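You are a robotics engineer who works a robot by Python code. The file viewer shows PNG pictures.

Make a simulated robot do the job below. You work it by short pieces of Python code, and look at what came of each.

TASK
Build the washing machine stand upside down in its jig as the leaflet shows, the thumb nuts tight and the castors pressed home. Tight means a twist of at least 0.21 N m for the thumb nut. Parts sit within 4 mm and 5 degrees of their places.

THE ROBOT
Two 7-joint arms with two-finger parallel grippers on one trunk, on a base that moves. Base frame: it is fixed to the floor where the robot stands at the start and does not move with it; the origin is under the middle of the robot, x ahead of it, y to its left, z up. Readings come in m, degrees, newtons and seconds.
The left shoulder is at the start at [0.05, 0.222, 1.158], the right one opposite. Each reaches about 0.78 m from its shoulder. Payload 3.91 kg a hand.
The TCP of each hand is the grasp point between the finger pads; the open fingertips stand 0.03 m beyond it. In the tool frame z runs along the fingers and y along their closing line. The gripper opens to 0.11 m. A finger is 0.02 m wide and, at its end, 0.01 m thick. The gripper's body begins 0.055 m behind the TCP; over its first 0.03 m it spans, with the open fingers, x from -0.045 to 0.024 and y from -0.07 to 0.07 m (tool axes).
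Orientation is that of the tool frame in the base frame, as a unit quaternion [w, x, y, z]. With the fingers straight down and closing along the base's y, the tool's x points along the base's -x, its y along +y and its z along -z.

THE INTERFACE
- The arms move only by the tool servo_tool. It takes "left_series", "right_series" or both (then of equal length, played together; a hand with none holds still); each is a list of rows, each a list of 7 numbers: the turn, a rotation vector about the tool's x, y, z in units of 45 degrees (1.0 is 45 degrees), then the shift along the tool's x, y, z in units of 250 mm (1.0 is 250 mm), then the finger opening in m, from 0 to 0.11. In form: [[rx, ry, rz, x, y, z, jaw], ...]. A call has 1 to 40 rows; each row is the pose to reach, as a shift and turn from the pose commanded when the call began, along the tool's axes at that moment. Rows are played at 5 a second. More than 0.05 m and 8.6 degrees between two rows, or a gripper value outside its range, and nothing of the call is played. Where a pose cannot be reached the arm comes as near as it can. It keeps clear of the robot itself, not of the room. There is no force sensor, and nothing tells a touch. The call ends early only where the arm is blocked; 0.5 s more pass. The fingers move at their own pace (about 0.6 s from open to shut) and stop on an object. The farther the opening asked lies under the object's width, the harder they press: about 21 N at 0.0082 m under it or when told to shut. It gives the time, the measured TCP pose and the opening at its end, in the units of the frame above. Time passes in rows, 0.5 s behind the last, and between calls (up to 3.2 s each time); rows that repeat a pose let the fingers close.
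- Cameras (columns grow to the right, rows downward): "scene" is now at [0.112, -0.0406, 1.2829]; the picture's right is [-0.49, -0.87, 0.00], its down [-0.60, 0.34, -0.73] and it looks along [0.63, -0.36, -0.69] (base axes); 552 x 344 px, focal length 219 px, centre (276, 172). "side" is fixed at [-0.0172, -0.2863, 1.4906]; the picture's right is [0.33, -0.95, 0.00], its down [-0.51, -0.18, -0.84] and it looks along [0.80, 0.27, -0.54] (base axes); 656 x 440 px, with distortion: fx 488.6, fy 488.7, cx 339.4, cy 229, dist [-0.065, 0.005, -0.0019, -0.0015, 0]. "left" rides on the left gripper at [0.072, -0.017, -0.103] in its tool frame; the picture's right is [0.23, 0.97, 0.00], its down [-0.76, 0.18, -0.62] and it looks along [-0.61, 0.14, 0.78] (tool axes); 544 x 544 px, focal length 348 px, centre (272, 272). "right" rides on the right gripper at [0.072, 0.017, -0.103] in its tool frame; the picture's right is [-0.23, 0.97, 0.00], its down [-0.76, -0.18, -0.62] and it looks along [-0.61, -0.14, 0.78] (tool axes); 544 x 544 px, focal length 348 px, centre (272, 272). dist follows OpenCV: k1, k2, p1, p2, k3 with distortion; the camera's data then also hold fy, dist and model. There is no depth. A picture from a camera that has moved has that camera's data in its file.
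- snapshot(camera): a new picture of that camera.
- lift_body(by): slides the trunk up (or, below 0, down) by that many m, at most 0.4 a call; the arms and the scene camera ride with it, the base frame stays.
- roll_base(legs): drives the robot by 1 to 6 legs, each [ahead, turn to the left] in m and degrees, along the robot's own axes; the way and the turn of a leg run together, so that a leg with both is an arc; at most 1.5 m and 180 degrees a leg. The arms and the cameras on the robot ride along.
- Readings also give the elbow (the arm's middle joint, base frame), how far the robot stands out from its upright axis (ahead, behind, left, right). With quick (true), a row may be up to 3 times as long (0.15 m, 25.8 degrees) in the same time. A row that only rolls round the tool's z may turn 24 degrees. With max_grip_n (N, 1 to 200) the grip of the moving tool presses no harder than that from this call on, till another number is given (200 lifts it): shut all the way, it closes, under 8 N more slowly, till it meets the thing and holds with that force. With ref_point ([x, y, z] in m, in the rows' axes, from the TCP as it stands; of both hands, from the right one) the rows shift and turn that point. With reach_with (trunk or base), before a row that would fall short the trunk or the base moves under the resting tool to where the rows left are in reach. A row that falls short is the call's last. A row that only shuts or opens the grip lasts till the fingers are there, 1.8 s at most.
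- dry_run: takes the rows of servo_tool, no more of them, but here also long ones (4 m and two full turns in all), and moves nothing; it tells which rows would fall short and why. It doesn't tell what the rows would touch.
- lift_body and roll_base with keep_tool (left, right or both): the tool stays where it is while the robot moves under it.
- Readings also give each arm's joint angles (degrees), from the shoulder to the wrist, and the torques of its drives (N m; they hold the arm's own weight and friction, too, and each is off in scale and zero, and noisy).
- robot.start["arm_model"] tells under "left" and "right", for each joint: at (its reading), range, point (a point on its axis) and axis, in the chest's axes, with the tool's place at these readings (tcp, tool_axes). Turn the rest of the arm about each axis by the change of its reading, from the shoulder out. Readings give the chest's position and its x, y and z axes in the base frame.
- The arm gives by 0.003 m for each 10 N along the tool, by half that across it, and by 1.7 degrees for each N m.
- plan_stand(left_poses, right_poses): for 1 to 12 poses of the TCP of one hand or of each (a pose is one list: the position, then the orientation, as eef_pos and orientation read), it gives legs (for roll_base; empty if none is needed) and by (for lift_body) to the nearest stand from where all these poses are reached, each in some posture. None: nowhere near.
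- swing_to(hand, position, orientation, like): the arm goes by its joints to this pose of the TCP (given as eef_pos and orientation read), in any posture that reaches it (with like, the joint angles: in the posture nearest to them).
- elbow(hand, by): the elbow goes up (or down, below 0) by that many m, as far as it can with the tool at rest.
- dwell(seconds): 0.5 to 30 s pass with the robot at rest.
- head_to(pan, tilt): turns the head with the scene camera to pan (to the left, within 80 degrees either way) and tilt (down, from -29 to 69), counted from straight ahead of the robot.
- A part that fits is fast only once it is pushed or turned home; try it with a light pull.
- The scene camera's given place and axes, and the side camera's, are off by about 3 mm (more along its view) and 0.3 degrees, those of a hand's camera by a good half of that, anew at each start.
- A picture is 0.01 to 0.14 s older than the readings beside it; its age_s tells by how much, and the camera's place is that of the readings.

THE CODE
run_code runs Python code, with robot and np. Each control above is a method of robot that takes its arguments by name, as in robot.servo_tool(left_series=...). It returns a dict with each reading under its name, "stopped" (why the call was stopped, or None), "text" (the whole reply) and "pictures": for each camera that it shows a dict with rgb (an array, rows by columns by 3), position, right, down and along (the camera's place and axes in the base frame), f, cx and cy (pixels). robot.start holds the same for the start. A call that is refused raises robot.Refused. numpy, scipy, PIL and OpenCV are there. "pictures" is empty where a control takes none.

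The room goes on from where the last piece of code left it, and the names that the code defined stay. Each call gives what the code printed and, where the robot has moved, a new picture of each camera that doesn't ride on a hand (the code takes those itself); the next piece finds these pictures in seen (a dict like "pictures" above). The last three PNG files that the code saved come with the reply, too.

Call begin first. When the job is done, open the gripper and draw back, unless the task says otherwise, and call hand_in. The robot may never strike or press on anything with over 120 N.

Request:
begin()

```text
The code runs in /workdir/runs/start0.
time: 0.0
left_eef_pos: [0.3356, 0.0595, 1.1347]
left_orientation: [0.0, 0.0, 1.0, 0.0]
left_width: 0.11
left_joint angles: [109.4, 26.6, -78.0, 109.9, 113.9, -102.6, 88.0]
left_joint torques: [10.64, 0.56, 3.86, -1.83, -0.01, -0.11, -0.1]
left_elbow: [0.3078, 0.3399, 1.252]
right_eef_pos: [0.377, -0.2732, 1.141]
right_orientation: [0.0, 0.0, 1.0, 0.0]
right_width: 0.1097
right_joint angles: [-21.3, 131.7, 36.0, 108.7, -51.2, 84.9, -142.2]
right_joint torques: [7.33, 5.63, 4.49, -3.98, 0.0, 0.0, -0.03]
right_elbow: [0.141, -0.4366, 1.3444]
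trunk travel left (down, up): [-0.4, 0.082]
robot x, y, heading: [0.0015, -0.0008, 0.1]
stands out: [0.425, 0.293, 0.398, 0.512]
chest position: [0.0006, 0.0004, 1.1581]
chest axes: [[1.0, 0.0, 0.0], [0.0, 1.0, 0.0], [0.0, 0.0, 1.0]]
head pan, tilt: [-29.4, 43.3]
at 0 s; pictures: scene, side
```

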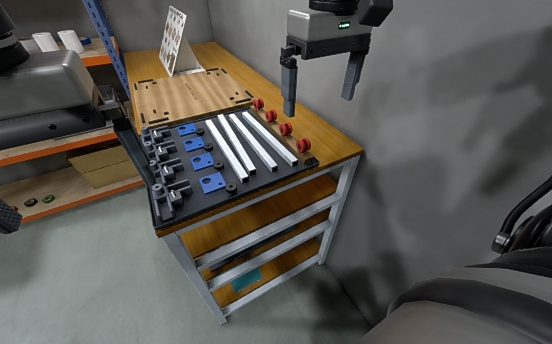

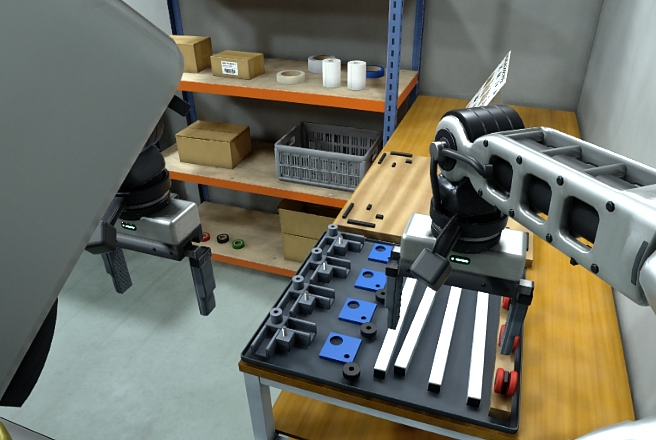

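```python
import json, pprint
from PIL import Image
s=robot.start
for k,v in s.items():
    if k not in('pictures',): 
        print(k, ':', v if k!='text' else '')
for k,p in s['pictures'].items():
    print(k,{a:b for a,b in p.items() if a!='rgb'})
def up(rgb,name,sc=2,box=None):
    im=Image.fromarray(np.asarray(rgb).astype(np.uint8))
    if box: im=im.crop(box)
    im=im.resize((int(im.width*sc),int(im.height*sc)),Image.LANCZOS)
    im.save(name)
for c in ['left','right']:
    r=robot.snapshot(camera=c)
    p=r['pictures'][c]
    print({a:b for a,b in p.items() if a!='rgb'})
    up(p['rgb'],c+'.png',1.5)
up(s['pictures']['scene']['rgb'],'sc.png',4,(110,0,380,260))
```

```text
stopped : None
text : 
time : 0.0
left_eef_pos : [0.3356, 0.0595, 1.1347]
left_orientation : [0.0, 0.0, 1.0, 0.0]
left_width : 0.11
left_joint angles : [109.4, 26.6, -78.0, 109.9, 113.9, -102.6, 88.0]
left_joint torques : [10.64, 0.56, 3.86, -1.83, -0.01, -0.11, -0.1]
left_elbow : [0.3078, 0.3399, 1.252]
right_eef_pos : [0.377, -0.2732, 1.141]
right_orientation : [0.0, 0.0, 1.0, 0.0]
right_width : 0.1097
right_joint angles : [-21.3, 131.7, 36.0, 108.7, -51.2, 84.9, -142.2]
right_joint torques : [7.33, 5.63, 4.49, -3.98, 0.0, 0.0, -0.03]
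right_elbow : [0.141, -0.4366, 1.3444]
trunk travel left (down, up) : [-0.4, 0.082]
robot x, y, heading : [0.0015, -0.0008, 0.1]
stands out : [0.425, 0.293, 0.398, 0.512]
chest position : [0.0006, 0.0004, 1.1581]
chest axes : [[1.0, 0.0, 0.0], [0.0, 1.0, 0.0], [0.0, 0.0, 1.0]]
head pan, tilt : [-29.4, 43.3]
arm_model : {'left': {'at': [109.36, 26.56, -78.03, 109.92, 113.92, -102.63, 88.01], 'range': [[-66.0, 170.0], [-23.0, 147.0], [-147.0, 147.0], [2.0, 144.0], [-164.0, 164.0], [-115.0, 115.0], [-172.0, 172.0]], 'point': [[0.05, 0.1578, 0.0], [0.05, 0.2222, 0.0], [0.1253, 0.2622, 0.0265], [0.308, 0.3378, 0.0951], [0.3295, 0.2504, 0.1232], [0.3365, 0.0594, 0.1661], [0.3365, 0.0594, 0.1111]], 'axis': [[0.0, -1.0, 0.0], [-0.3315, 0.0, 0.9435], [-0.8439, -0.4471, -0.2965], [0.4118, -0.1855, -0.8922], [-0.0357, 0.975, -0.2192], [-0.9993, -0.0364, 0.0008], [0.0008, 0.0007, 1.0]], 'slides': [False, False, False, False, False, False, False], 'tcp': [0.3364, 0.0593, -0.0239], 'tool_axes': [[-1.0, -0.0016, 0.0008], [-0.0016, 1.0, -0.0007], [-0.0008, -0.0007, -1.0]]}, 'right': {'at': [-21.25, 131.66, 36.01, 108.68, -51.22, 84.92, -142.24], 'range': [[-66.0, 170.0], [-23.0, 147.0], [-147.0, 147.0], [2.0, 144.0], [-164.0, 164.0], [-115.0, 115.0], [-172.0, 172.0]], 'point': [[0.05, -0.1578, 0.0], [0.05, -0.2222, 0.0], [0.0715, -0.2889, 0.0553], [0.14, -0.4368, 0.1867], [0.223, -0.3922, 0.191], [0.3773, -0.2729, 0.1737], [0.3773, -0.2729, 0.1187]], 'axis': [[0.0, -1.0, 0.0], [-0.932, 0.0, 0.3625], [0.2409, -0.7471, 0.6195], [-0.3289, 0.5377, 0.7764], [0.7878, 0.6095, -0.0883], [-0.6119, 0.7909, -0.0003], [0.0003, -0.0001, -1.0]], 'slides': [False, False, False, False, False, False, False], 'tcp': [0.3773, -0.2729, -0.0163], 'tool_axes': [[-1.0, 0.0005, -0.0003], [0.0005, 1.0, -0.0001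], [0.0003, -0.0001, -1.0]]}}
scene {'position': array([ 0.112 , -0.0406,  1.2829]), 'right': array([-0.4911, -0.8711,  0.    ]), 'down': array([-0.5977,  0.337 , -0.7275]), 'along': array([ 0.6337, -0.3573, -0.6861]), 'f': 219.0, 'cx': 276.0, 'cy': 172.0, 'age_s': 0.029}
right {'position': array([ 0.3036, -0.2558,  1.2464]), 'right': array([ 2.267e-01,  9.739e-01, -1.000e-04]), 'down': array([ 0.7609, -0.177 ,  0.6243]), 'along': array([ 0.608 , -0.1416, -0.7813]), 'f': 348.1, 'cx': 272.0, 'cy': 272.0, 'age_s': 0.045}
left {'position': array([0.2629, 0.0426, 1.2377]), 'right': array([-2.304e-01,  9.731e-01, -9.000e-04]), 'down': array([0.7614, 0.1809, 0.6226]), 'along': array([ 0.606 ,  0.1428, -0.7826]), 'f': 348.1, 'cx': 272.0, 'cy': 272.0, 'age_s': 0.033}
side {'position': array([-0.0172, -0.2863,  1.4906]), 'right': array([ 0.3256, -0.9455,  0.    ]), 'down': array([-0.5092, -0.1754, -0.8426]), 'along': array([ 0.7967,  0.2744, -0.5385]), 'f': 488.6, 'cx': 339.4, 'cy': 229.0, 'fy': 488.7, 'dist': array([-0.065 ,  0.005 , -0.0019, -0.0015,  0.    ]), 'model': 'radial', 'age_s': 0.111}
{'position': array([0.2629, 0.0426, 1.2377]), 'right': array([-2.304e-01,  9.731e-01, -9.000e-04]), 'down': array([0.7614, 0.1809, 0.6226]), 'along': array([ 0.606 ,  0.1428, -0.7826]), 'f': 348.1, 'cx': 272.0, 'cy': 272.0, 'age_s': 0.033}
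{'position': array([ 0.3036, -0.2558,  1.2464]), 'right': array([ 2.267e-01,  9.739e-01, -1.000e-04]), 'down': array([ 0.7609, -0.177 ,  0.6243]), 'along': array([ 0.608 , -0.1416, -0.7813]), 'f': 348.1, 'cx': 272.0, 'cy': 272.0, 'age_s': 0.045}
at 0 s; pictures: left.png, right.png, sc.png
```

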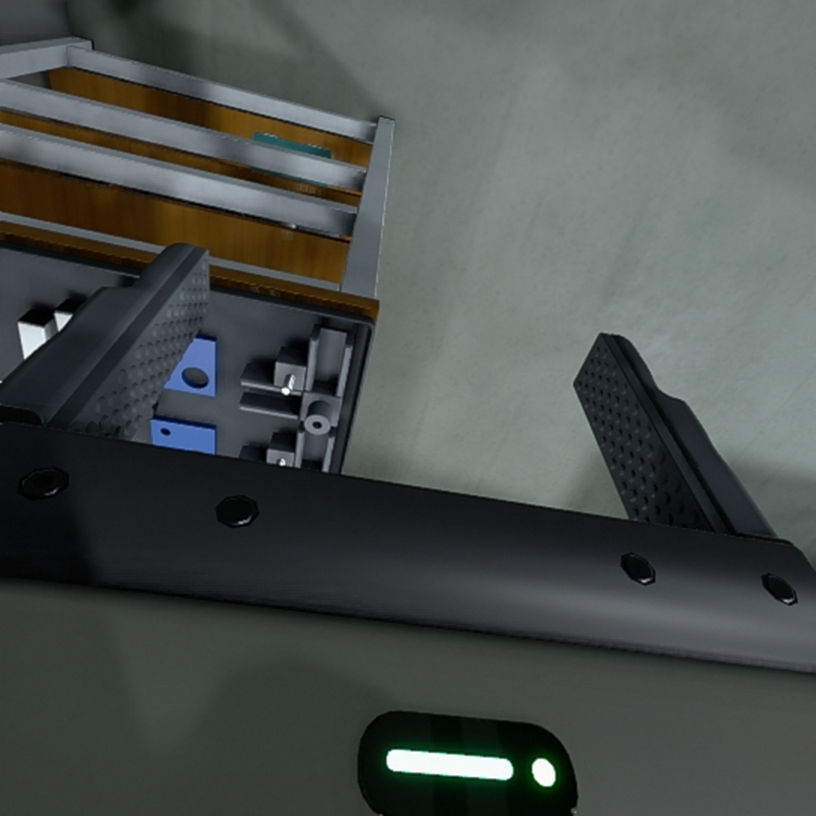

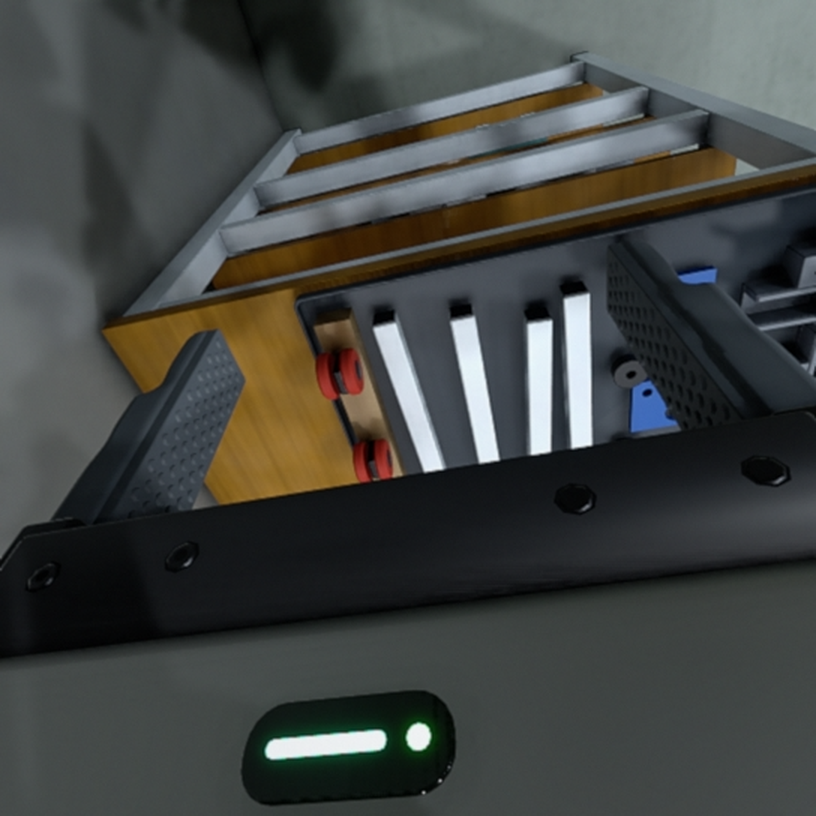

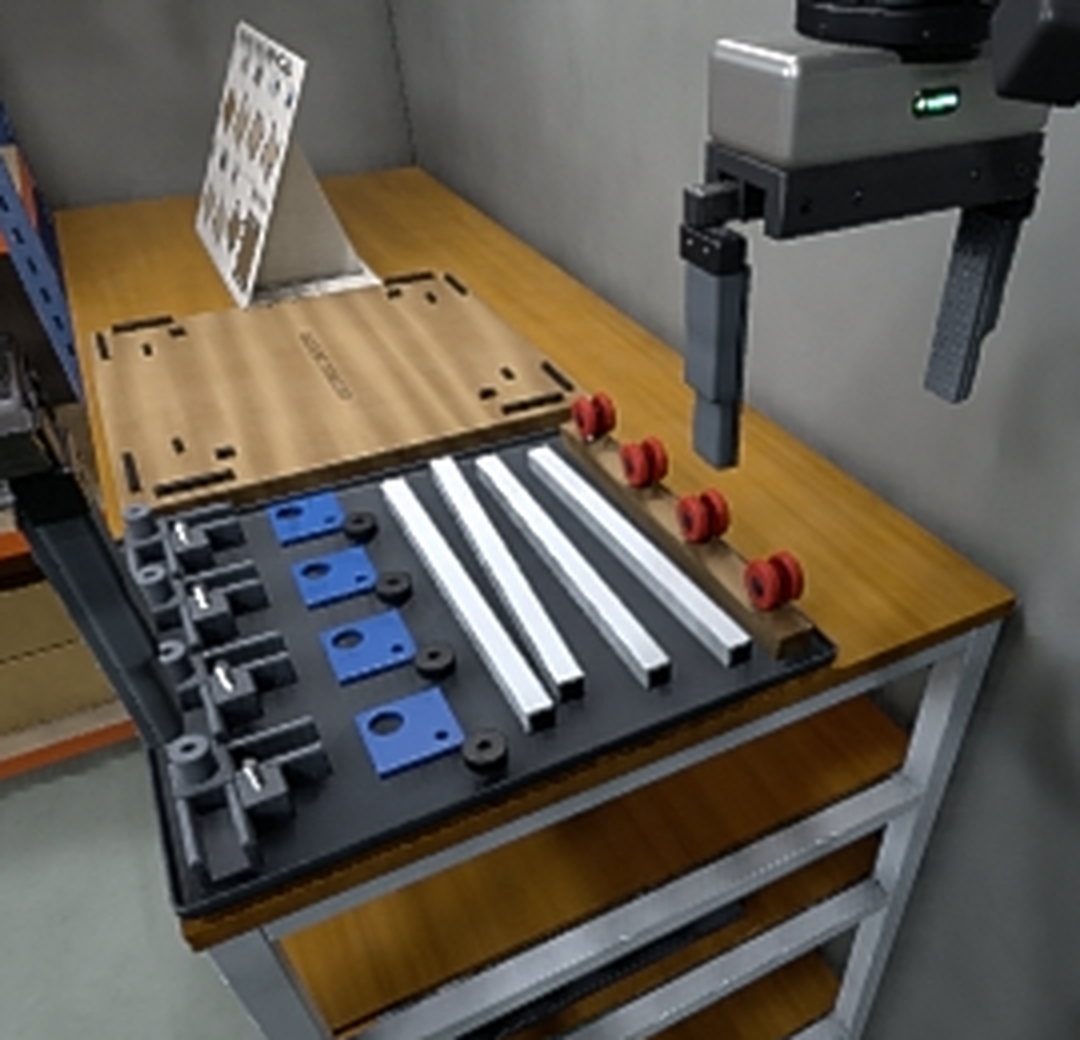

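```python
import cv2
from scipy.spatial.transform import Rotation as Rot
np.set_printoptions(precision=4,suppress=True)
def ray(p,u,v):
    if 'dist' in p and p.get('dist') is not None:
        K=np.array([[p['f'],0,p['cx']],[0,p.get('fy',p['f']),p['cy']],[0,0,1.]])
        x,y=cv2.undistortPoints(np.array([[[u,v]]],float),K,np.array(p['dist'])).ravel()
    else:
        x=(u-p['cx'])/p['f']; y=(v-p['cy'])/p['f']
    d=np.array(p['along'])+x*np.array(p['right'])+y*np.array(p['down'])
    return np.array(p['position'],float),d/np.linalg.norm(d)
def onz(p,u,v,z):
    o,d=ray(p,u,v); return o+d*(z-o[2])/d[2]
def tri(obs):
    A=np.zeros((3,3));b=np.zeros(3)
    for p,u,v in obs:
        o,d=ray(p,u,v);M=np.eye(3)-np.outer(d,d);A+=M;b+=M@o
    X=np.linalg.solve(A,b)
    return X,[round(float(np.linalg.norm(np.cross(X-ray(p,u,v)[0],ray(p,u,v)[1]))),4) for p,u,v in obs]
def proj(p,X):
    X=np.asarray(X,float)
    d=X-np.array(p['position'])
    z=d@np.array(p['along']); x=d@np.array(p['right'])/z; y=d@np.array(p['down'])/z
    if p.get('dist') is not None:
        k1,k2,p1,p2,k3=p['dist']; r2=x*x+y*y; c=1+k1*r2+k2*r2*r2+k3*r2**3
        x,y=x*c+2*p1*x*y+p2*(r2+2*x*x), y*c+p1*(r2+2*y*y)+2*p2*x*y
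    return np.stack([p['cx']+p['f']*x,p['cy']+p.get('fy',p['f'])*y],-1)
P=robot.start['pictures']
print(tri([(P['scene'],110+185/4,925/4),(P['side'],241,364)]))
print(tri([(P['scene'],110+190/4,748/4),(P['side'],276,313)]))
print(tri([(P['scene'],110+485/4,745/4),(P['side'],351,368)]))
z=0.8
for n,(u,v) in dict(bc=(185,930),bc2=(1015,598),bfar1=(55,210),bfar2=(415,168),jig1=(125,510),jig2=(97,335),jig3=(455,268),jig4=(590,400),leaf1=(245,305),leaf2=(195,232)).items():
    print(n,onz(P['scene'],110+u/4,v/4,z))
up(P['side']['rgb'],'side.png',2)
up(P['scene']['rgb'],'sc.png',2.5)
```

```text
(array([0.4763, 0.0628, 0.8456]), [0.002, 0.002])
(array([0.5581, 0.0306, 0.9004]), [0.0001, 0.0001])
(array([ 0.5002, -0.128 ,  0.8756]), [0.0016, 0.0016])
bc [0.5133 0.0749 0.8   ]
bc2 [ 0.5056 -0.6259  0.8   ]
bfar1 [2.2853 0.067  0.8   ]
bfar2 [ 2.2546 -0.6289  0.8   ]
jig1 [1.0606 0.0583 0.8   ]
jig2 [1.5774 0.0463 0.8   ]
jig3 [ 1.5973 -0.4859  0.8   ]
jig4 [ 1.0539 -0.4669  0.8   ]
leaf1 [ 1.5946 -0.156   0.8   ]
leaf2 [ 2.0093 -0.1448  0.8   ]
at 0 s; pictures: side.png, sc.png
```

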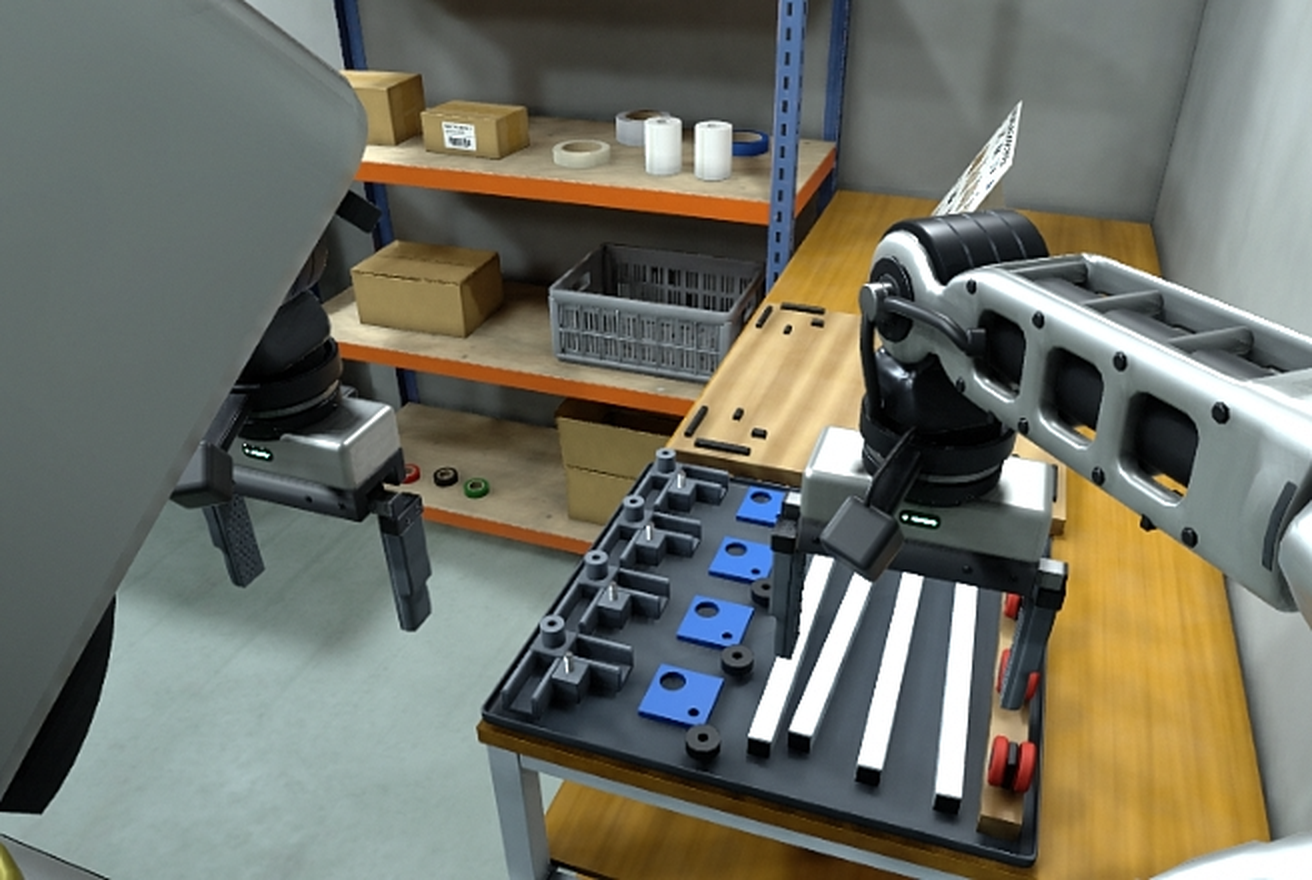

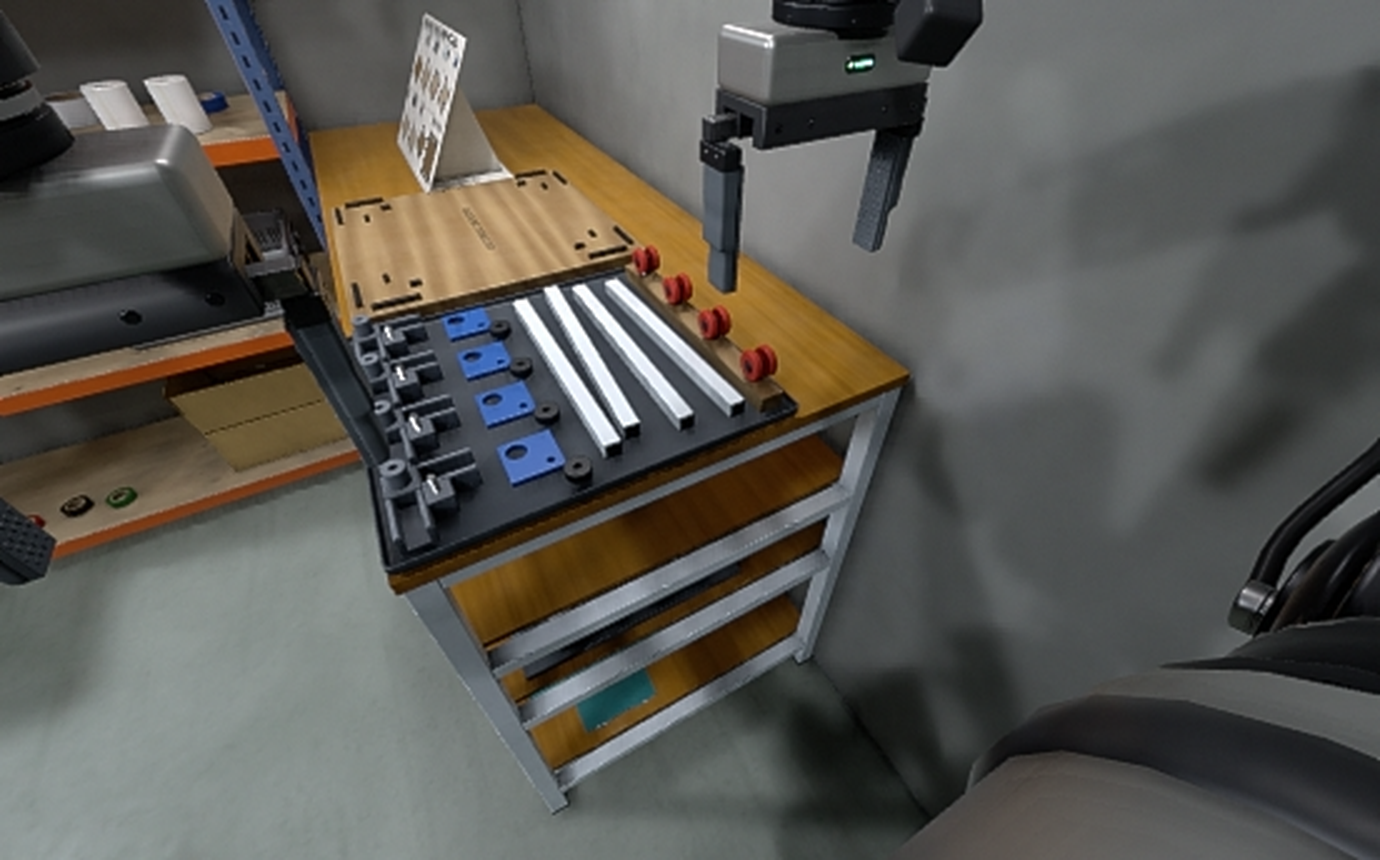

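```python
ims=[];looks=[]
for pan,tilt in [(10,35),(60,35),(80,55),(-70,40)]:
    r=robot.head_to(pan=pan,tilt=tilt)
    p=r['pictures'].get('scene') or robot.snapshot(camera='scene')['pictures']['scene']
    looks.append(p); ims.append(p['rgb'])
up(np.vstack([np.hstack(ims[:2]),np.hstack(ims[2:])]),'look.png',1.5)
print(r['text'])
```

```text
time: 7.0
left_eef_pos: [0.3356, 0.0595, 1.1347]
left_orientation: [0.0, 0.0, 1.0, 0.0]
left_width: 0.11
left_joint angles: [109.4, 26.6, -78.0, 109.9, 113.9, -102.6, 88.0]
left_joint torques: [10.7, 0.46, 4.06, -1.81, 0.02, -0.12, -0.09]
left_elbow: [0.3078, 0.3399, 1.252]
right_eef_pos: [0.377, -0.2732, 1.141]
right_orientation: [0.0, 0.0, 1.0, 0.0]
right_width: 0.1097
right_joint angles: [-21.3, 131.7, 36.0, 108.7, -51.2, 84.9, -142.2]
right_joint torques: [7.79, 5.26, 4.53, -3.85, -0.05, 0.01, 0.01]
right_elbow: [0.141, -0.4366, 1.3444]
trunk travel left (down, up): [-0.4, 0.082]
robot x, y, heading: [0.0015, -0.0008, 0.1]
stands out: [0.425, 0.293, 0.398, 0.512]
chest position: [0.0006, 0.0004, 1.1581]
chest axes: [[1.0, 0.0, 0.0], [0.0, 1.0, 0.0], [0.0, 0.0, 1.0]]
head pan, tilt: [-70.1, 40.0]
at 7 s; pictures: scene, side, look.png
```

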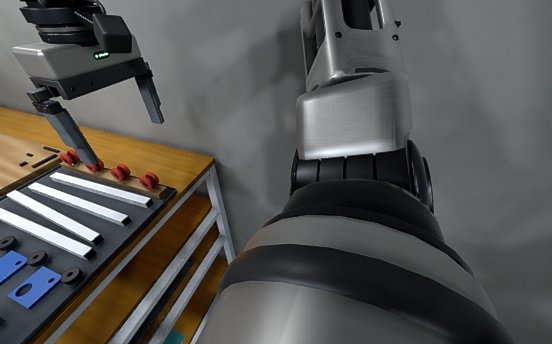

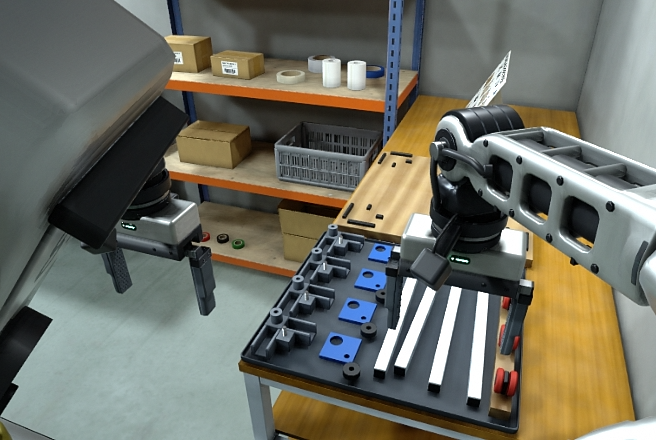

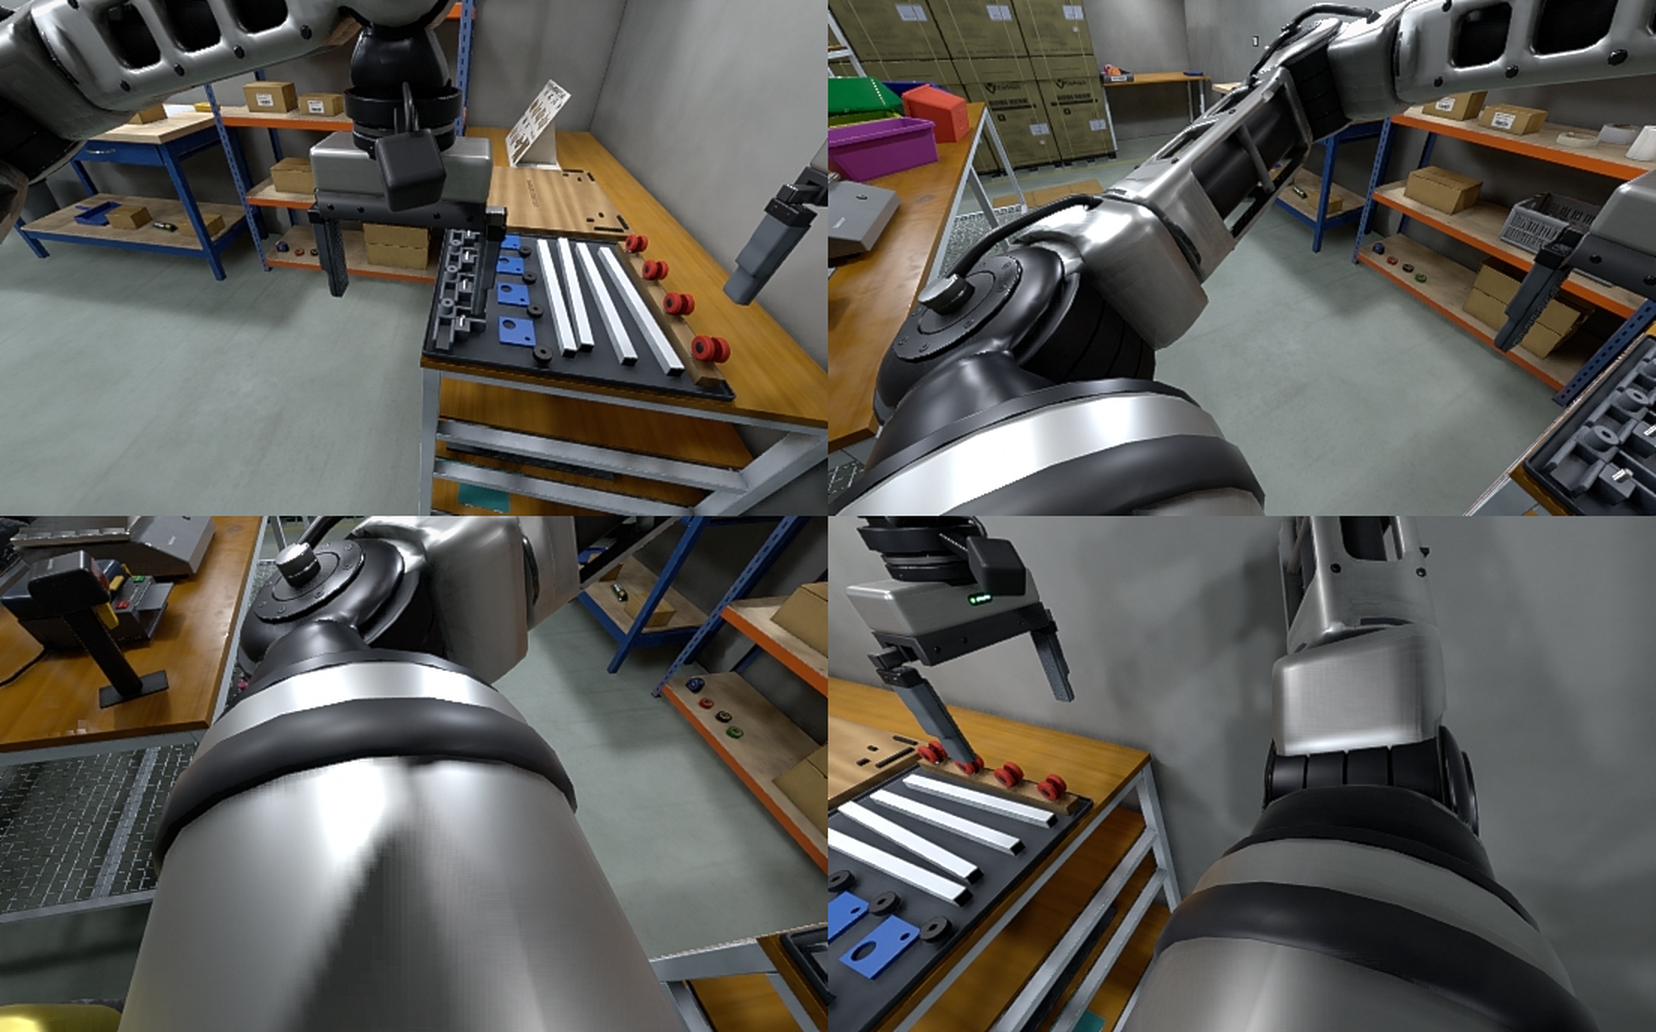

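```python
def L(i,U,V):
    return looks[i],(U/1.5-552*(i%2)),(V/1.5-344*(i//2))
for n,a,z in [('shelf leg',L(0,268,270),0),('shelf leg',L(1,1356,262),0),('shelf leg r',L(1,1556,403),0),('blue leg',L(0,220,279),0),('blue leg2',L(0,42,257),0),
 ('lb near corner',L(2,205,727),.85),('lb near edge',L(2,0,748),.85),('lb far',L(1,985,103),.85),('lb mid',L(1,930,265),.85),('lb near corner',L(2,205,727),.75),('lb far',L(1,985,103),.75),('lb near corner',L(2,205,727),.95),
 ('bench corner',L(0,421,362),.85),('bench corner',L(1,1510,470),.85),('wall corner',L(3,1150,754),.85)]:
    print(n,onz(*a,z))
print(onz(P['scene'],563/2.5,808/2.5,0),onz(P['scene'],803/2.5,660/2.5,0))
print(onz(P['side'],480/2,725/2,.85),onz(P['side'],838/2,192/2,.85),onz(P['side'],1152/2,225/2,.85))
print(tri([(P['scene'],428/2.5,14/2.5),(P['side'],1020/2,102/2)]))
for p in looks: print(p['position'])
```

```text
shelf leg [1.6463 1.2529 0.    ]
shelf leg [1.6521 1.249  0.    ]
shelf leg r [1.6217 0.0909 0.    ]
blue leg [1.5071 1.5005 0.    ]
blue leg2 [1.5111 2.8681 0.    ]
lb near corner [-0.2351  0.5187  0.85  ]
lb near edge [-0.558   0.5276  0.85  ]
lb far [-0.2271  3.2424  0.85  ]
lb mid [-0.2305  0.9598  0.85  ]
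lb near corner [-0.304  0.626  0.75 ]
lb far [-0.297   3.9534  0.75  ]
lb near corner [-0.1662  0.4114  0.95  ]
bench corner [0.4641 0.0636 0.85  ]
bench corner [0.46   0.0679 0.85  ]
wall corner [ 0.4637 -0.5652  0.85  ]
[0.4736 0.043  0.    ] [ 0.4758 -0.5522  0.    ]
[0.4729 0.0626 0.85  ] [2.041  0.0617 0.85  ] [ 2.0562 -0.5751  0.85  ]
(array([ 1.7635, -0.2834,  1.1199]), [0.0042, 0.0042])
[0.1267 0.0154 1.2953]
[0.0841 0.0762 1.2953]
[0.0524 0.0711 1.2672]
[ 0.069  -0.0799  1.2878]
at 7 s; pictures: none, as the robot has not moved
```

```python
r=robot.head_to(pan=0,tilt=40)
r=robot.roll_base(legs=[[0,65],[0.72,0],[0,-65],[0.55,0]])
print(r['text'])
```

```text
time: 21.3
left_eef_pos: [1.2161, 0.6804, 1.1337]
left_orientation: [0.0, 0.017, 1.0, 0.0]
left_width: 0.11
left_joint angles: [109.3, 26.5, -78.0, 109.8, 113.9, -102.7, 88.0]
left_joint torques: [10.84, 0.75, 3.87, -1.58, -0.06, -0.07, -0.05]
left_elbow: [1.1974, 0.9573, 1.255]
right_eef_pos: [1.2442, 0.3464, 1.1412]
right_orientation: [0.001, 0.018, 1.0, 0.0]
right_width: 0.1097
right_joint angles: [-21.2, 131.6, 36.0, 108.7, -51.2, 84.9, -142.2]
right_joint torques: [8.01, 5.05, 4.45, -3.44, -0.07, -0.07, 0.05]
right_elbow: [1.0016, 0.1909, 1.3428]
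trunk travel left (down, up): [-0.4, 0.082]
robot x, y, heading: [0.8737, 0.6345, -2.2]
stands out: [0.425, 0.293, 0.398, 0.512]
chest position: [0.8772, 0.6335, 1.1582]
chest axes: [[0.9994, -0.0346, 0.0005], [0.0346, 0.9994, 0.0], [-0.0005, 0.0, 1.0]]
head pan, tilt: [-0.1, 40.0]
at 21 s; pictures: scene, side
```

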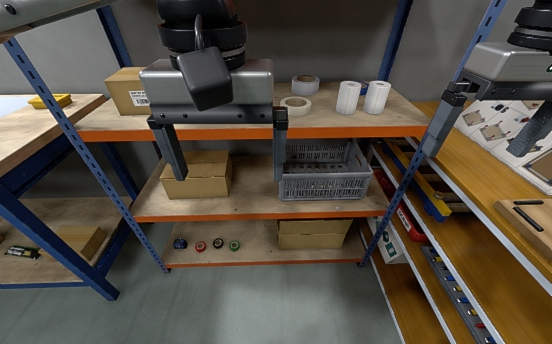

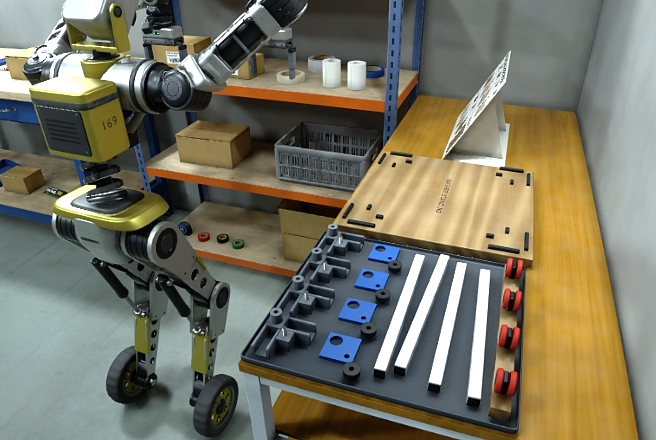

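```python
S={}
def upd(r):
    S.clear(); S.update({k:v for k,v in r.items() if k!='pictures'}); 
    if r.get('stopped'): print('STOPPED:',r['stopped'])
    return r
def q2R(q): return Rot.from_quat([q[1],q[2],q[3],q[0]]).as_matrix()
def R2q(R):
    x,y,z,w=Rot.from_matrix(R).as_quat(); return [float(w),float(x),float(y),float(z)]
def pose(h): return np.array(S[h+'_eef_pos'],float),q2R(S[h+'_orientation'])
def snap(c):
    r=robot.snapshot(camera=c); return r['pictures'][c]
def base(): return np.array(S['robot x, y, heading'])
r=upd(robot.roll_base(legs=[[0.13,0],[0,-68],[0.2,0]]))
r=upd(robot.head_to(pan=15,tilt=30))
print(r['text'])
p=snap('scene'); up(p['rgb'],'sc.png',2.5)
print(robot.snapshot(camera='scene').keys())
```

```text
time: 28.2
left_eef_pos: [1.2477, 0.1507, 1.1345]
left_orientation: [0.0, 0.569, 0.822, 0.0]
left_width: 0.11
left_joint angles: [109.3, 26.4, -78.0, 109.8, 113.8, -102.7, 88.0]
left_joint torques: [10.44, 0.72, 4.04, -1.9, -0.01, -0.13, -0.08]
left_elbow: [1.4986, 0.2733, 1.2514]
right_eef_pos: [0.9506, -0.0048, 1.142]
right_orientation: [0.0, 0.57, 0.822, 0.0]
right_width: 0.1097
right_joint angles: [-21.2, 131.6, 36.0, 108.7, -51.2, 84.9, -142.2]
right_joint torques: [7.56, 5.67, 4.5, -3.83, -0.02, 0.04, -0.03]
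right_elbow: [0.7153, 0.1572, 1.3453]
trunk travel left (down, up): [-0.4, 0.082]
robot x, y, heading: [1.0779, 0.4466, -69.4]
stands out: [0.425, 0.293, 0.398, 0.512]
chest position: [1.0738, 0.444, 1.1567]
chest axes: [[0.3519, -0.936, 0.0], [0.936, 0.3519, 0.0], [0.0, 0.0, 1.0]]
head pan, tilt: [15.1, 29.9]
dict_keys(['stopped', 'text', 'taken', 'pictures'])
at 28 s; pictures: scene, side, sc.png
```

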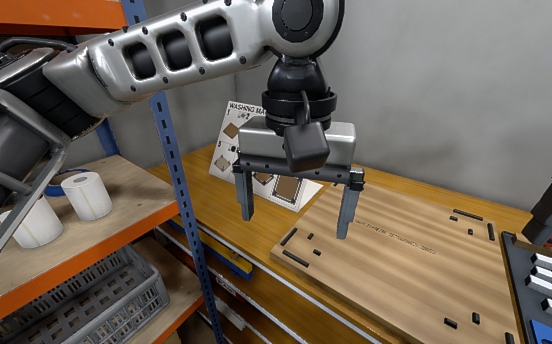

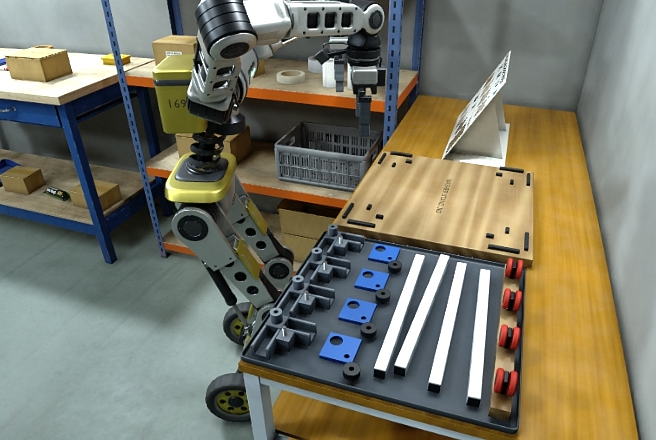

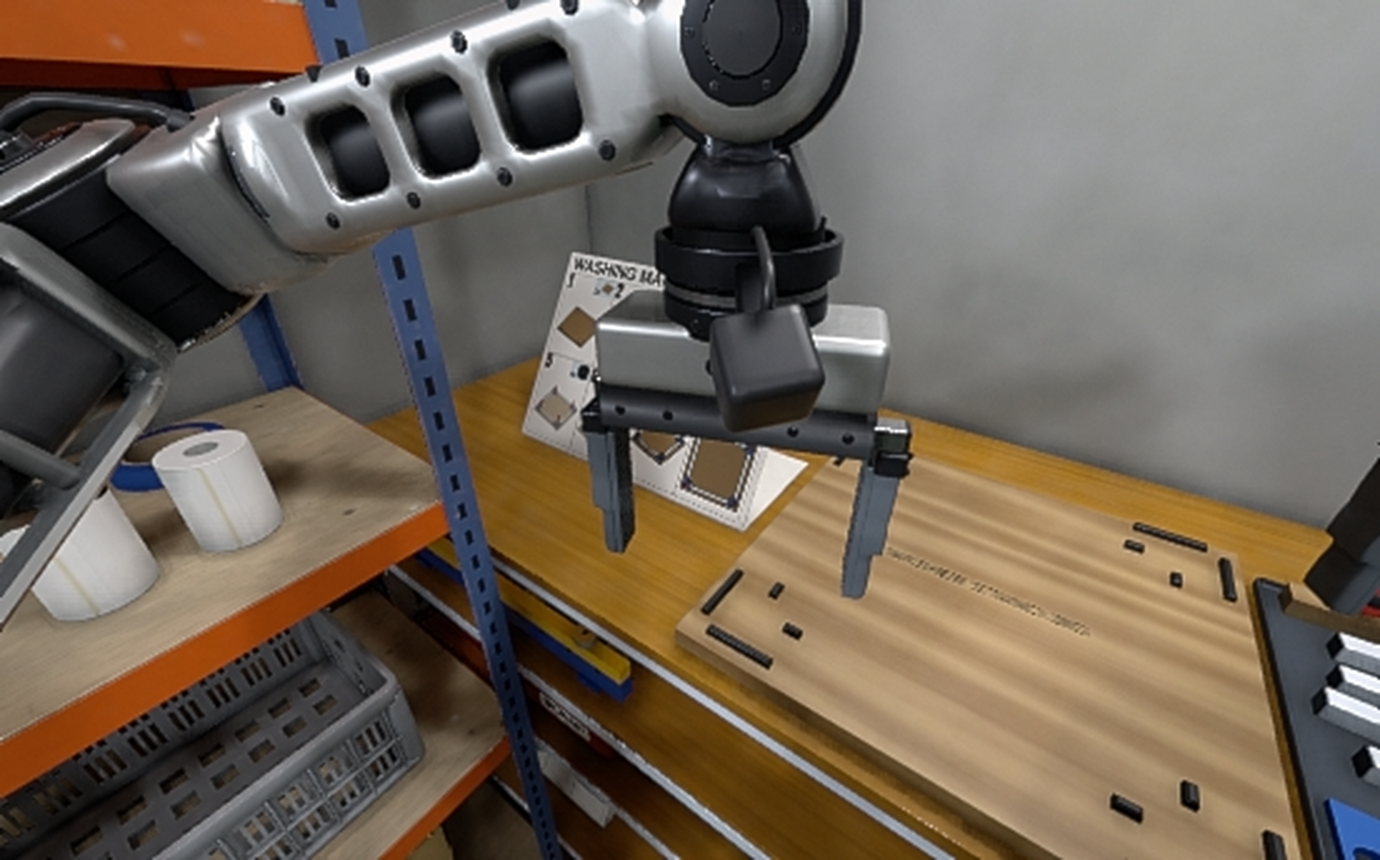

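```python
AM=robot.start['arm_model']
def fk(h,q,full=False):
    m=AM[h]; R=np.eye(3); t=np.zeros(3); pts=[]; axs=[]
    for i in range(7):
        a=np.array(m['axis'][i]);a=a/np.linalg.norm(a); p=np.array(m['point'][i])
        pts.append(R@p+t); axs.append(R@a)
        Ri=Rot.from_rotvec(a*np.radians(q[i]-m['at'][i])).as_matrix()
        t=R@(p-Ri@p)+t; R=R@Ri
    T=np.array(m['tool_axes']).T
    U,_,Vt=np.linalg.svd(T); T=U@Vt
    out=(R@np.array(m['tcp'])+t,R@T)
    return out+(np.array(pts),np.array(axs)) if full else out
def chest():
    A=np.array(S['chest axes']); return np.array(S['chest position']),A
for h in ['left','right']:
    c,A=chest()
    x,R=fk(h,S[h+'_joint angles'])
    print(c+A@x,c+A.T@x,S[h+'_eef_pos'])
pA=p; pside=snap('side')
print(tri([(p,572/2.5,253/2.5),(pside,510,51)]), tri([(p,745/2.5,529/2.5),(pside,443,159)]))
print(onz(p,523/2.5,432/2.5,.853),onz(p,745/2.5,529/2.5,.853))
r=upd(robot.roll_base(legs=[[0,-20.6]]))
print(r['text'])
```

```text
[1.1374 0.7799 1.1327] [1.2473 0.1494 1.1327] [1.2477, 0.1507, 1.1345]
[1.462  0.701  1.1405] [ 0.9511 -0.0051  1.1405] [0.9506, -0.0048, 1.142]
(array([ 1.8121, -0.2809,  1.1137]), [0.0002, 0.0002]) (array([ 1.3949, -0.137 ,  0.8601]), [0.0032, 0.0032])
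[ 1.816  -0.1373  0.853 ] [ 1.3963 -0.1402  0.853 ]
time: 29.8
left_eef_pos: [1.1339, 0.1076, 1.133]
left_orientation: [-0.001, 0.707, 0.708, -0.001]
left_width: 0.11
left_joint angles: [109.3, 26.5, -78.0, 109.9, 113.9, -102.7, 88.1]
left_joint torques: [10.17, 1.01, 4.05, -1.62, 0.03, -0.06, -0.08]
left_elbow: [1.4128, 0.1349, 1.2537]
right_eef_pos: [0.8015, 0.0688, 1.1408]
right_orientation: [0.0, 0.708, 0.707, 0.0]
right_width: 0.1097
right_joint angles: [-21.1, 131.5, 36.0, 108.9, -51.3, 84.9, -142.2]
right_joint torques: [7.19, 5.8, 4.42, -4.01, -0.02, 0.04, -0.02]
right_elbow: [0.6379, 0.3083, 1.3439]
trunk travel left (down, up): [-0.4, 0.082]
robot x, y, heading: [1.0742, 0.4453, -90.0]
stands out: [0.424, 0.293, 0.398, 0.512]
chest position: [1.0738, 0.4447, 1.1567]
chest axes: [[-0.0008, -1.0, -0.0001], [1.0, -0.0008, -0.0004], [0.0004, -0.0001, 1.0]]
head pan, tilt: [15.1, 29.9]
at 30 s; pictures: scene, side
```

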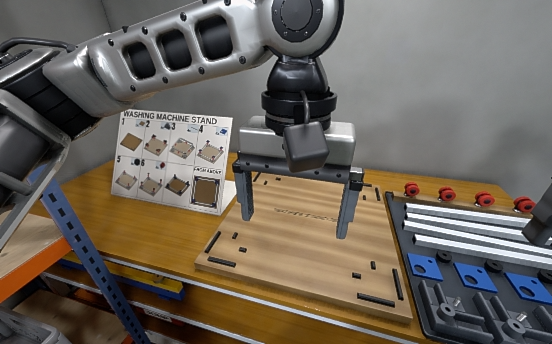

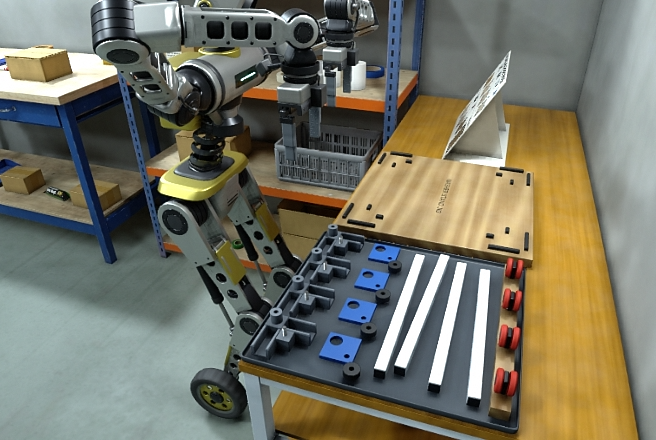

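```python
import time
def onx(p,u,v,x):
    o,d=ray(p,u,v); return o+d*(x-o[0])/d[0]
ps=seen['side']
print('wheel bottom',onz(ps,214,419,0),'wheel ctr',onx(ps,213,394,.83),'wheel front',onx(ps,246,400,.84),'rear',onx(ps,190,385,.84))
print('knee',onx(ps,249,323,.87),onx(ps,265,323,.87),'hip',onx(ps,177,219,.87))
from scipy.optimize import least_squares
def ik(h,pos,R,q0,c=None,A=None,w=0.002):
    if c is None: c,A=chest()
    pl=A@(np.asarray(pos)-c); Rl=A@R
    lo=np.array(AM[h]['range'])[:,0]+2; hi=np.array(AM[h]['range'])[:,1]-2
    q0=np.clip(np.array(q0,float),lo+.01,hi-.01)
    def f(q):
        x,Rq=fk(h,q)
        return np.r_[(x-pl)*10,Rot.from_matrix(Rq@Rl.T).as_rotvec()*2,w*np.radians(q-q0)]
    s=least_squares(f,q0,bounds=(lo,hi),x_scale=57.)
    x,Rq,pts,_=fk(h,s.x,True)
    return s.x,np.linalg.norm(x-pl),np.degrees(np.linalg.norm(Rot.from_matrix(Rq@Rl.T).as_rotvec())),c+A.T@pts[3]
CAM={}
for h in ['left','right']:
    pp=P[h]; x0=np.array(robot.start[h+'_eef_pos']); R0=q2R(robot.start[h+'_orientation'])
    CAM[h]=(R0.T@(pp['position']-x0), R0.T@np.array([pp['right'],pp['down'],pp['along']]).T)
    print(CAM[h])
def lookpose(h,C,T,upv,v=130):
    C=np.array(C,float);d=np.array(T)-C;d/=np.linalg.norm(d)
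    rt=np.cross(d,upv);rt/=np.linalg.norm(rt);dn=np.cross(d,rt)
    a=np.arctan((272-v)/348.)
    al=d*np.cos(a)+dn*np.sin(a); dn2=np.cross(al,rt)
    Rc=np.array([rt,dn2,al]).T
    R=Rc@CAM[h][1].T
    R=Rot.from_matrix(R).as_matrix()
    return C-R@CAM[h][0],R
def mkrows(x0,R0,wps,jaw,step=0.04,rstep=7.5,hold=0):
    rows=[];xp,Rp=x0,R0
    for x1,R1 in wps:
        x1=np.asarray(x1,float)
        rv=Rot.from_matrix(Rp.T@R1).as_rotvec()
        n=max(1,int(np.ceil(max(np.linalg.norm(x1-xp)/step,np.degrees(np.linalg.norm(rv))/rstep))))
        for i in range(1,n+1):
            s=i/n; x=xp+(x1-xp)*s; R=Rp@Rot.from_rotvec(rv*s).as_matrix()
            rows.append(list(Rot.from_matrix(R0.T@R).as_rotvec()/(np.pi/4))+list(R0.T@(x-x0)/0.25)+[jaw])
        xp,Rp=x1,R1
    rows+= [rows[-1]]*hold
    return [[float(v) for v in r] for r in rows]
JAW={'left':0.11,'right':0.11}
def dry(h,wps):
    x0,R0=pose(h); rows=mkrows(x0,R0,wps,JAW[h])
    r=robot.dry_run(**{h+'_series':rows}); print(r['text']); return r
```

```text
wheel bottom [0.8564 0.4854 0.    ] wheel ctr [0.83   0.4419 0.1867] wheel front [0.84   0.3252 0.1944] rear [0.84   0.5374 0.1808]
knee [0.87   0.2927 0.5147] [0.87   0.2404 0.5311] hip [0.87   0.4685 0.8282]
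(array([ 0.0727, -0.0169, -0.103 ]), array([[ 0.2304, -0.7614, -0.606 ],
       [ 0.9731,  0.1809,  0.1428],
       [ 0.0009, -0.6226,  0.7826]]))
(array([ 0.0734,  0.0174, -0.1054]), array([[-0.2267, -0.7609, -0.608 ],
       [ 0.9739, -0.177 , -0.1416],
       [ 0.0001, -0.6243,  0.7813]]))
at 30 s; pictures: none, as the robot has not moved
```

```python
def path_ik(h,wps,n=8):
    x0,R0=pose(h); q=np.array(S[h+'_joint angles'])
    for x1,R1 in wps:
        rv=Rot.from_matrix(R0.T@R1).as_rotvec()
        for i in range(1,n+1):
            s=i/n
            q,e,ea,el=ik(h,x0+(np.array(x1)-x0)*s,R0@Rot.from_rotvec(rv*s).as_matrix(),q)
            print(q.round(0),round(e,4),round(ea,1),el.round(3))
        x0,R0=np.array(x1),R1
# camera below the gripper gives upright picture? check both
for upv in ([0,0,1],[0,0,-1]):
    x,R=lookpose('left',[1.43,0.03,1.17],[1.58,-0.21,0.985],np.array(upv,float))
    print(x,R, 'wrist',x-0.19*R[:,2])
    path_ik('left',[(x,R)],4)
```

```text
[ 1.4709 -0.0351  1.0687] [[-0.0459 -0.8611  0.5064]
 [-0.3614 -0.4583 -0.812 ]
 [ 0.9313 -0.2203 -0.2901]] wrist [1.3747 0.1192 1.1238]
[ 119.   27.  -98.  105.  112. -113.   41.] 0.0 0.0 [1.415 0.154 1.287]
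[ 126.   29. -117.  112.   93. -113.   -0.] 0.0 0.0 [1.425 0.172 1.308]
[ 135.   37. -139.  125.   62. -100.  -34.] 0.0 0.0 [1.464 0.208 1.318]
[ 132.   72. -145.  129.   15.  -78.  -87.] 0.0 0.0 [1.575 0.306 1.215]
[ 1.4954 -0.075   1.1402] [[-0.1967  0.9177  0.3451]
 [ 0.7495  0.3677 -0.5505]
 [-0.6321  0.1504 -0.7602]] wrist [1.4298 0.0296 1.2846]
[ 110.   41.  -80.  113.  104. -106.   79.] 0.0 0.0 [1.476 0.173 1.242]
[ 111.   53.  -83.  113.   90. -105.   67.] 0.0 0.0 [1.522 0.214 1.227]
[110.  62. -86. 108.  76. -99.  56.] 0.0 0.0 [1.55  0.249 1.211]
[108.  68. -88.  99.  64. -88.  47.] 0.0 0.0 [1.564 0.27  1.198]
at 30 s; pictures: none, as the robot has not moved
```

```python
r=upd(robot.roll_base(legs=[[0,-90],[0.14,0],[0,90]]))
print(base())
b=base()
r=upd(robot.roll_base(legs=[[0,float(-90-b[2])],[float(b[1]-0.33),0]]))
print(r['text'])
x,R=lookpose('left',[1.43,0.03,1.17],[1.58,-0.21,0.985],np.array([0,0,-1.]))
path_ik('left',[(x,R)],4)
dry('left',[(x,R)]);
```

```text
[  0.9318   0.4402 -89.7   ]
STOPPED: stopped in leg 2: the robot was blocked (the scanner: something stands in the base's way); the commanded pose is now the measured one
time: 43.3
left_eef_pos: [0.9921, 0.0241, 1.1339]
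left_orientation: [0.0, 0.706, 0.708, -0.001]
left_width: 0.11
left_joint angles: [109.2, 26.5, -78.0, 109.9, 113.8, -102.7, 88.0]
left_joint torques: [10.4, 0.64, 3.92, -1.81, -0.02, -0.13, -0.1]
left_elbow: [1.2693, 0.051, 1.2516]
right_eef_pos: [0.6601, -0.0154, 1.1415]
right_orientation: [0.0, 0.708, 0.706, 0.0]
right_width: 0.1097
right_joint angles: [-21.2, 131.6, 36.0, 108.8, -51.3, 84.9, -142.2]
right_joint torques: [7.59, 5.68, 4.65, -3.81, -0.02, 0.0, 0.0]
right_elbow: [0.4951, 0.2212, 1.3426]
trunk travel left (down, up): [-0.4, 0.082]
robot x, y, heading: [0.9353, 0.3603, -90.2]
stands out: [0.425, 0.293, 0.398, 0.512]
chest position: [0.9321, 0.3622, 1.1586]
chest axes: [[-0.0004, -1.0, 0.0], [1.0, -0.0004, 0.0], [0.0, 0.0, 1.0]]
head pan, tilt: [15.1, 29.9]
stopped in leg 2: the robot was blocked (the scanner: something stands in the base's way); the commanded pose is now the measured one
[ 110.   49.  -78.  119.  105. -108.   77.] 0.0 0.0 [1.365 0.115 1.235]
[ 110.   69.  -79.  121.   91. -107.   59.] 0.0 0.0 [1.425 0.196 1.205]
[109.  83. -81. 113.  77. -98.  39.] 0.0 0.0 [1.448 0.262 1.179]
[107.  90. -83.  98.  68. -82.  24.] 0.0 0.0 [1.452 0.292 1.167]
every row is in reach
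at 43 s; pictures: scene, side
```

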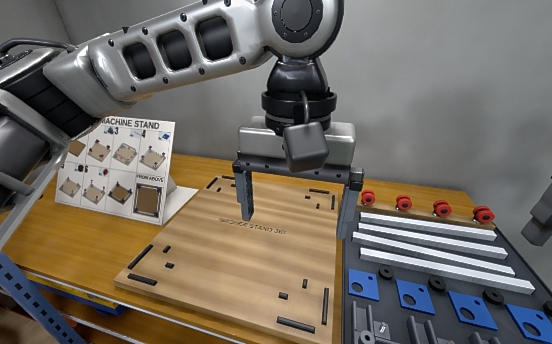

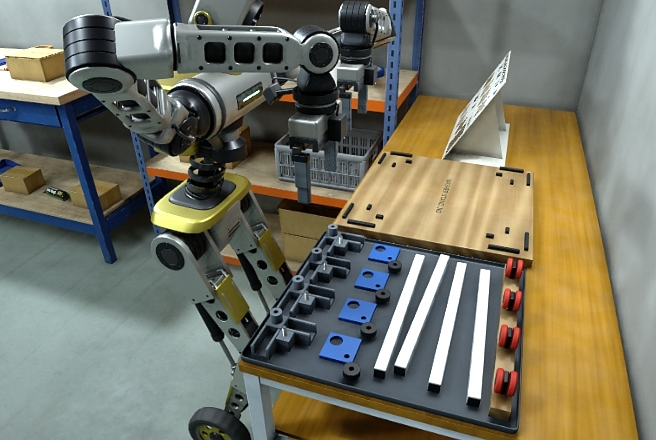

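```python
def go(h,wps,jaw=None,step=0.04,rstep=7.5,hold=0,**kw):
    if jaw is not None: JAW[h]=jaw
    if isinstance(wps,tuple): wps=[wps]
    x0,R0=pose(h); rows=mkrows(x0,R0,wps,JAW[h],step,rstep,hold)
    assert len(rows)<=40,len(rows)
    r=upd(robot.servo_tool(**{h+'_series':rows},**kw))
    x,R=pose(h)
    e=x-np.array(wps[-1][0]); ea=np.degrees(Rot.from_matrix(R@wps[-1][1].T).as_rotvec())
    if np.linalg.norm(e)>0.002 or np.linalg.norm(ea)>1: print('  err',e*1000,ea)
    return r
r=go('left',(x,R))
print(r['text'])
p=snap('left'); up(np.rot90(p['rgb'],2),'l.png',2.5)
```

```text
time: 46.6
left_eef_pos: [1.4945, -0.0741, 1.1398]
left_orientation: [0.32, 0.547, 0.762, -0.13]
left_width: 0.11
left_joint angles: [108.5, 89.8, -84.4, 98.5, 68.0, -82.4, 24.3]
left_joint torques: [5.21, -3.31, 4.52, 0.23, -0.5, 0.26, -0.06]
left_elbow: [1.4527, 0.2898, 1.168]
right_eef_pos: [0.6601, -0.0153, 1.1416]
right_orientation: [0.0, 0.708, 0.706, 0.0]
right_width: 0.1097
right_joint angles: [-21.2, 131.6, 35.9, 108.9, -51.3, 84.8, -142.1]
right_joint torques: [7.55, 5.88, 4.6, -3.66, -0.03, 0.03, 0.01]
right_elbow: [0.4928, 0.2225, 1.3447]
left joints allow a turn about the tool's z of: [190.0, -140.0]
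trunk travel left (down, up): [-0.4, 0.082]
robot x, y, heading: [0.9353, 0.3603, -90.2]
stands out: [0.483, 0.293, 0.634, 0.512]
chest position: [0.9322, 0.3623, 1.159]
chest axes: [[-0.0004, -1.0, 0.0001], [1.0, -0.0004, -0.0001], [0.0001, 0.0001, 1.0]]
head pan, tilt: [15.1, 29.9]
at 47 s; pictures: scene, side, l.png
```

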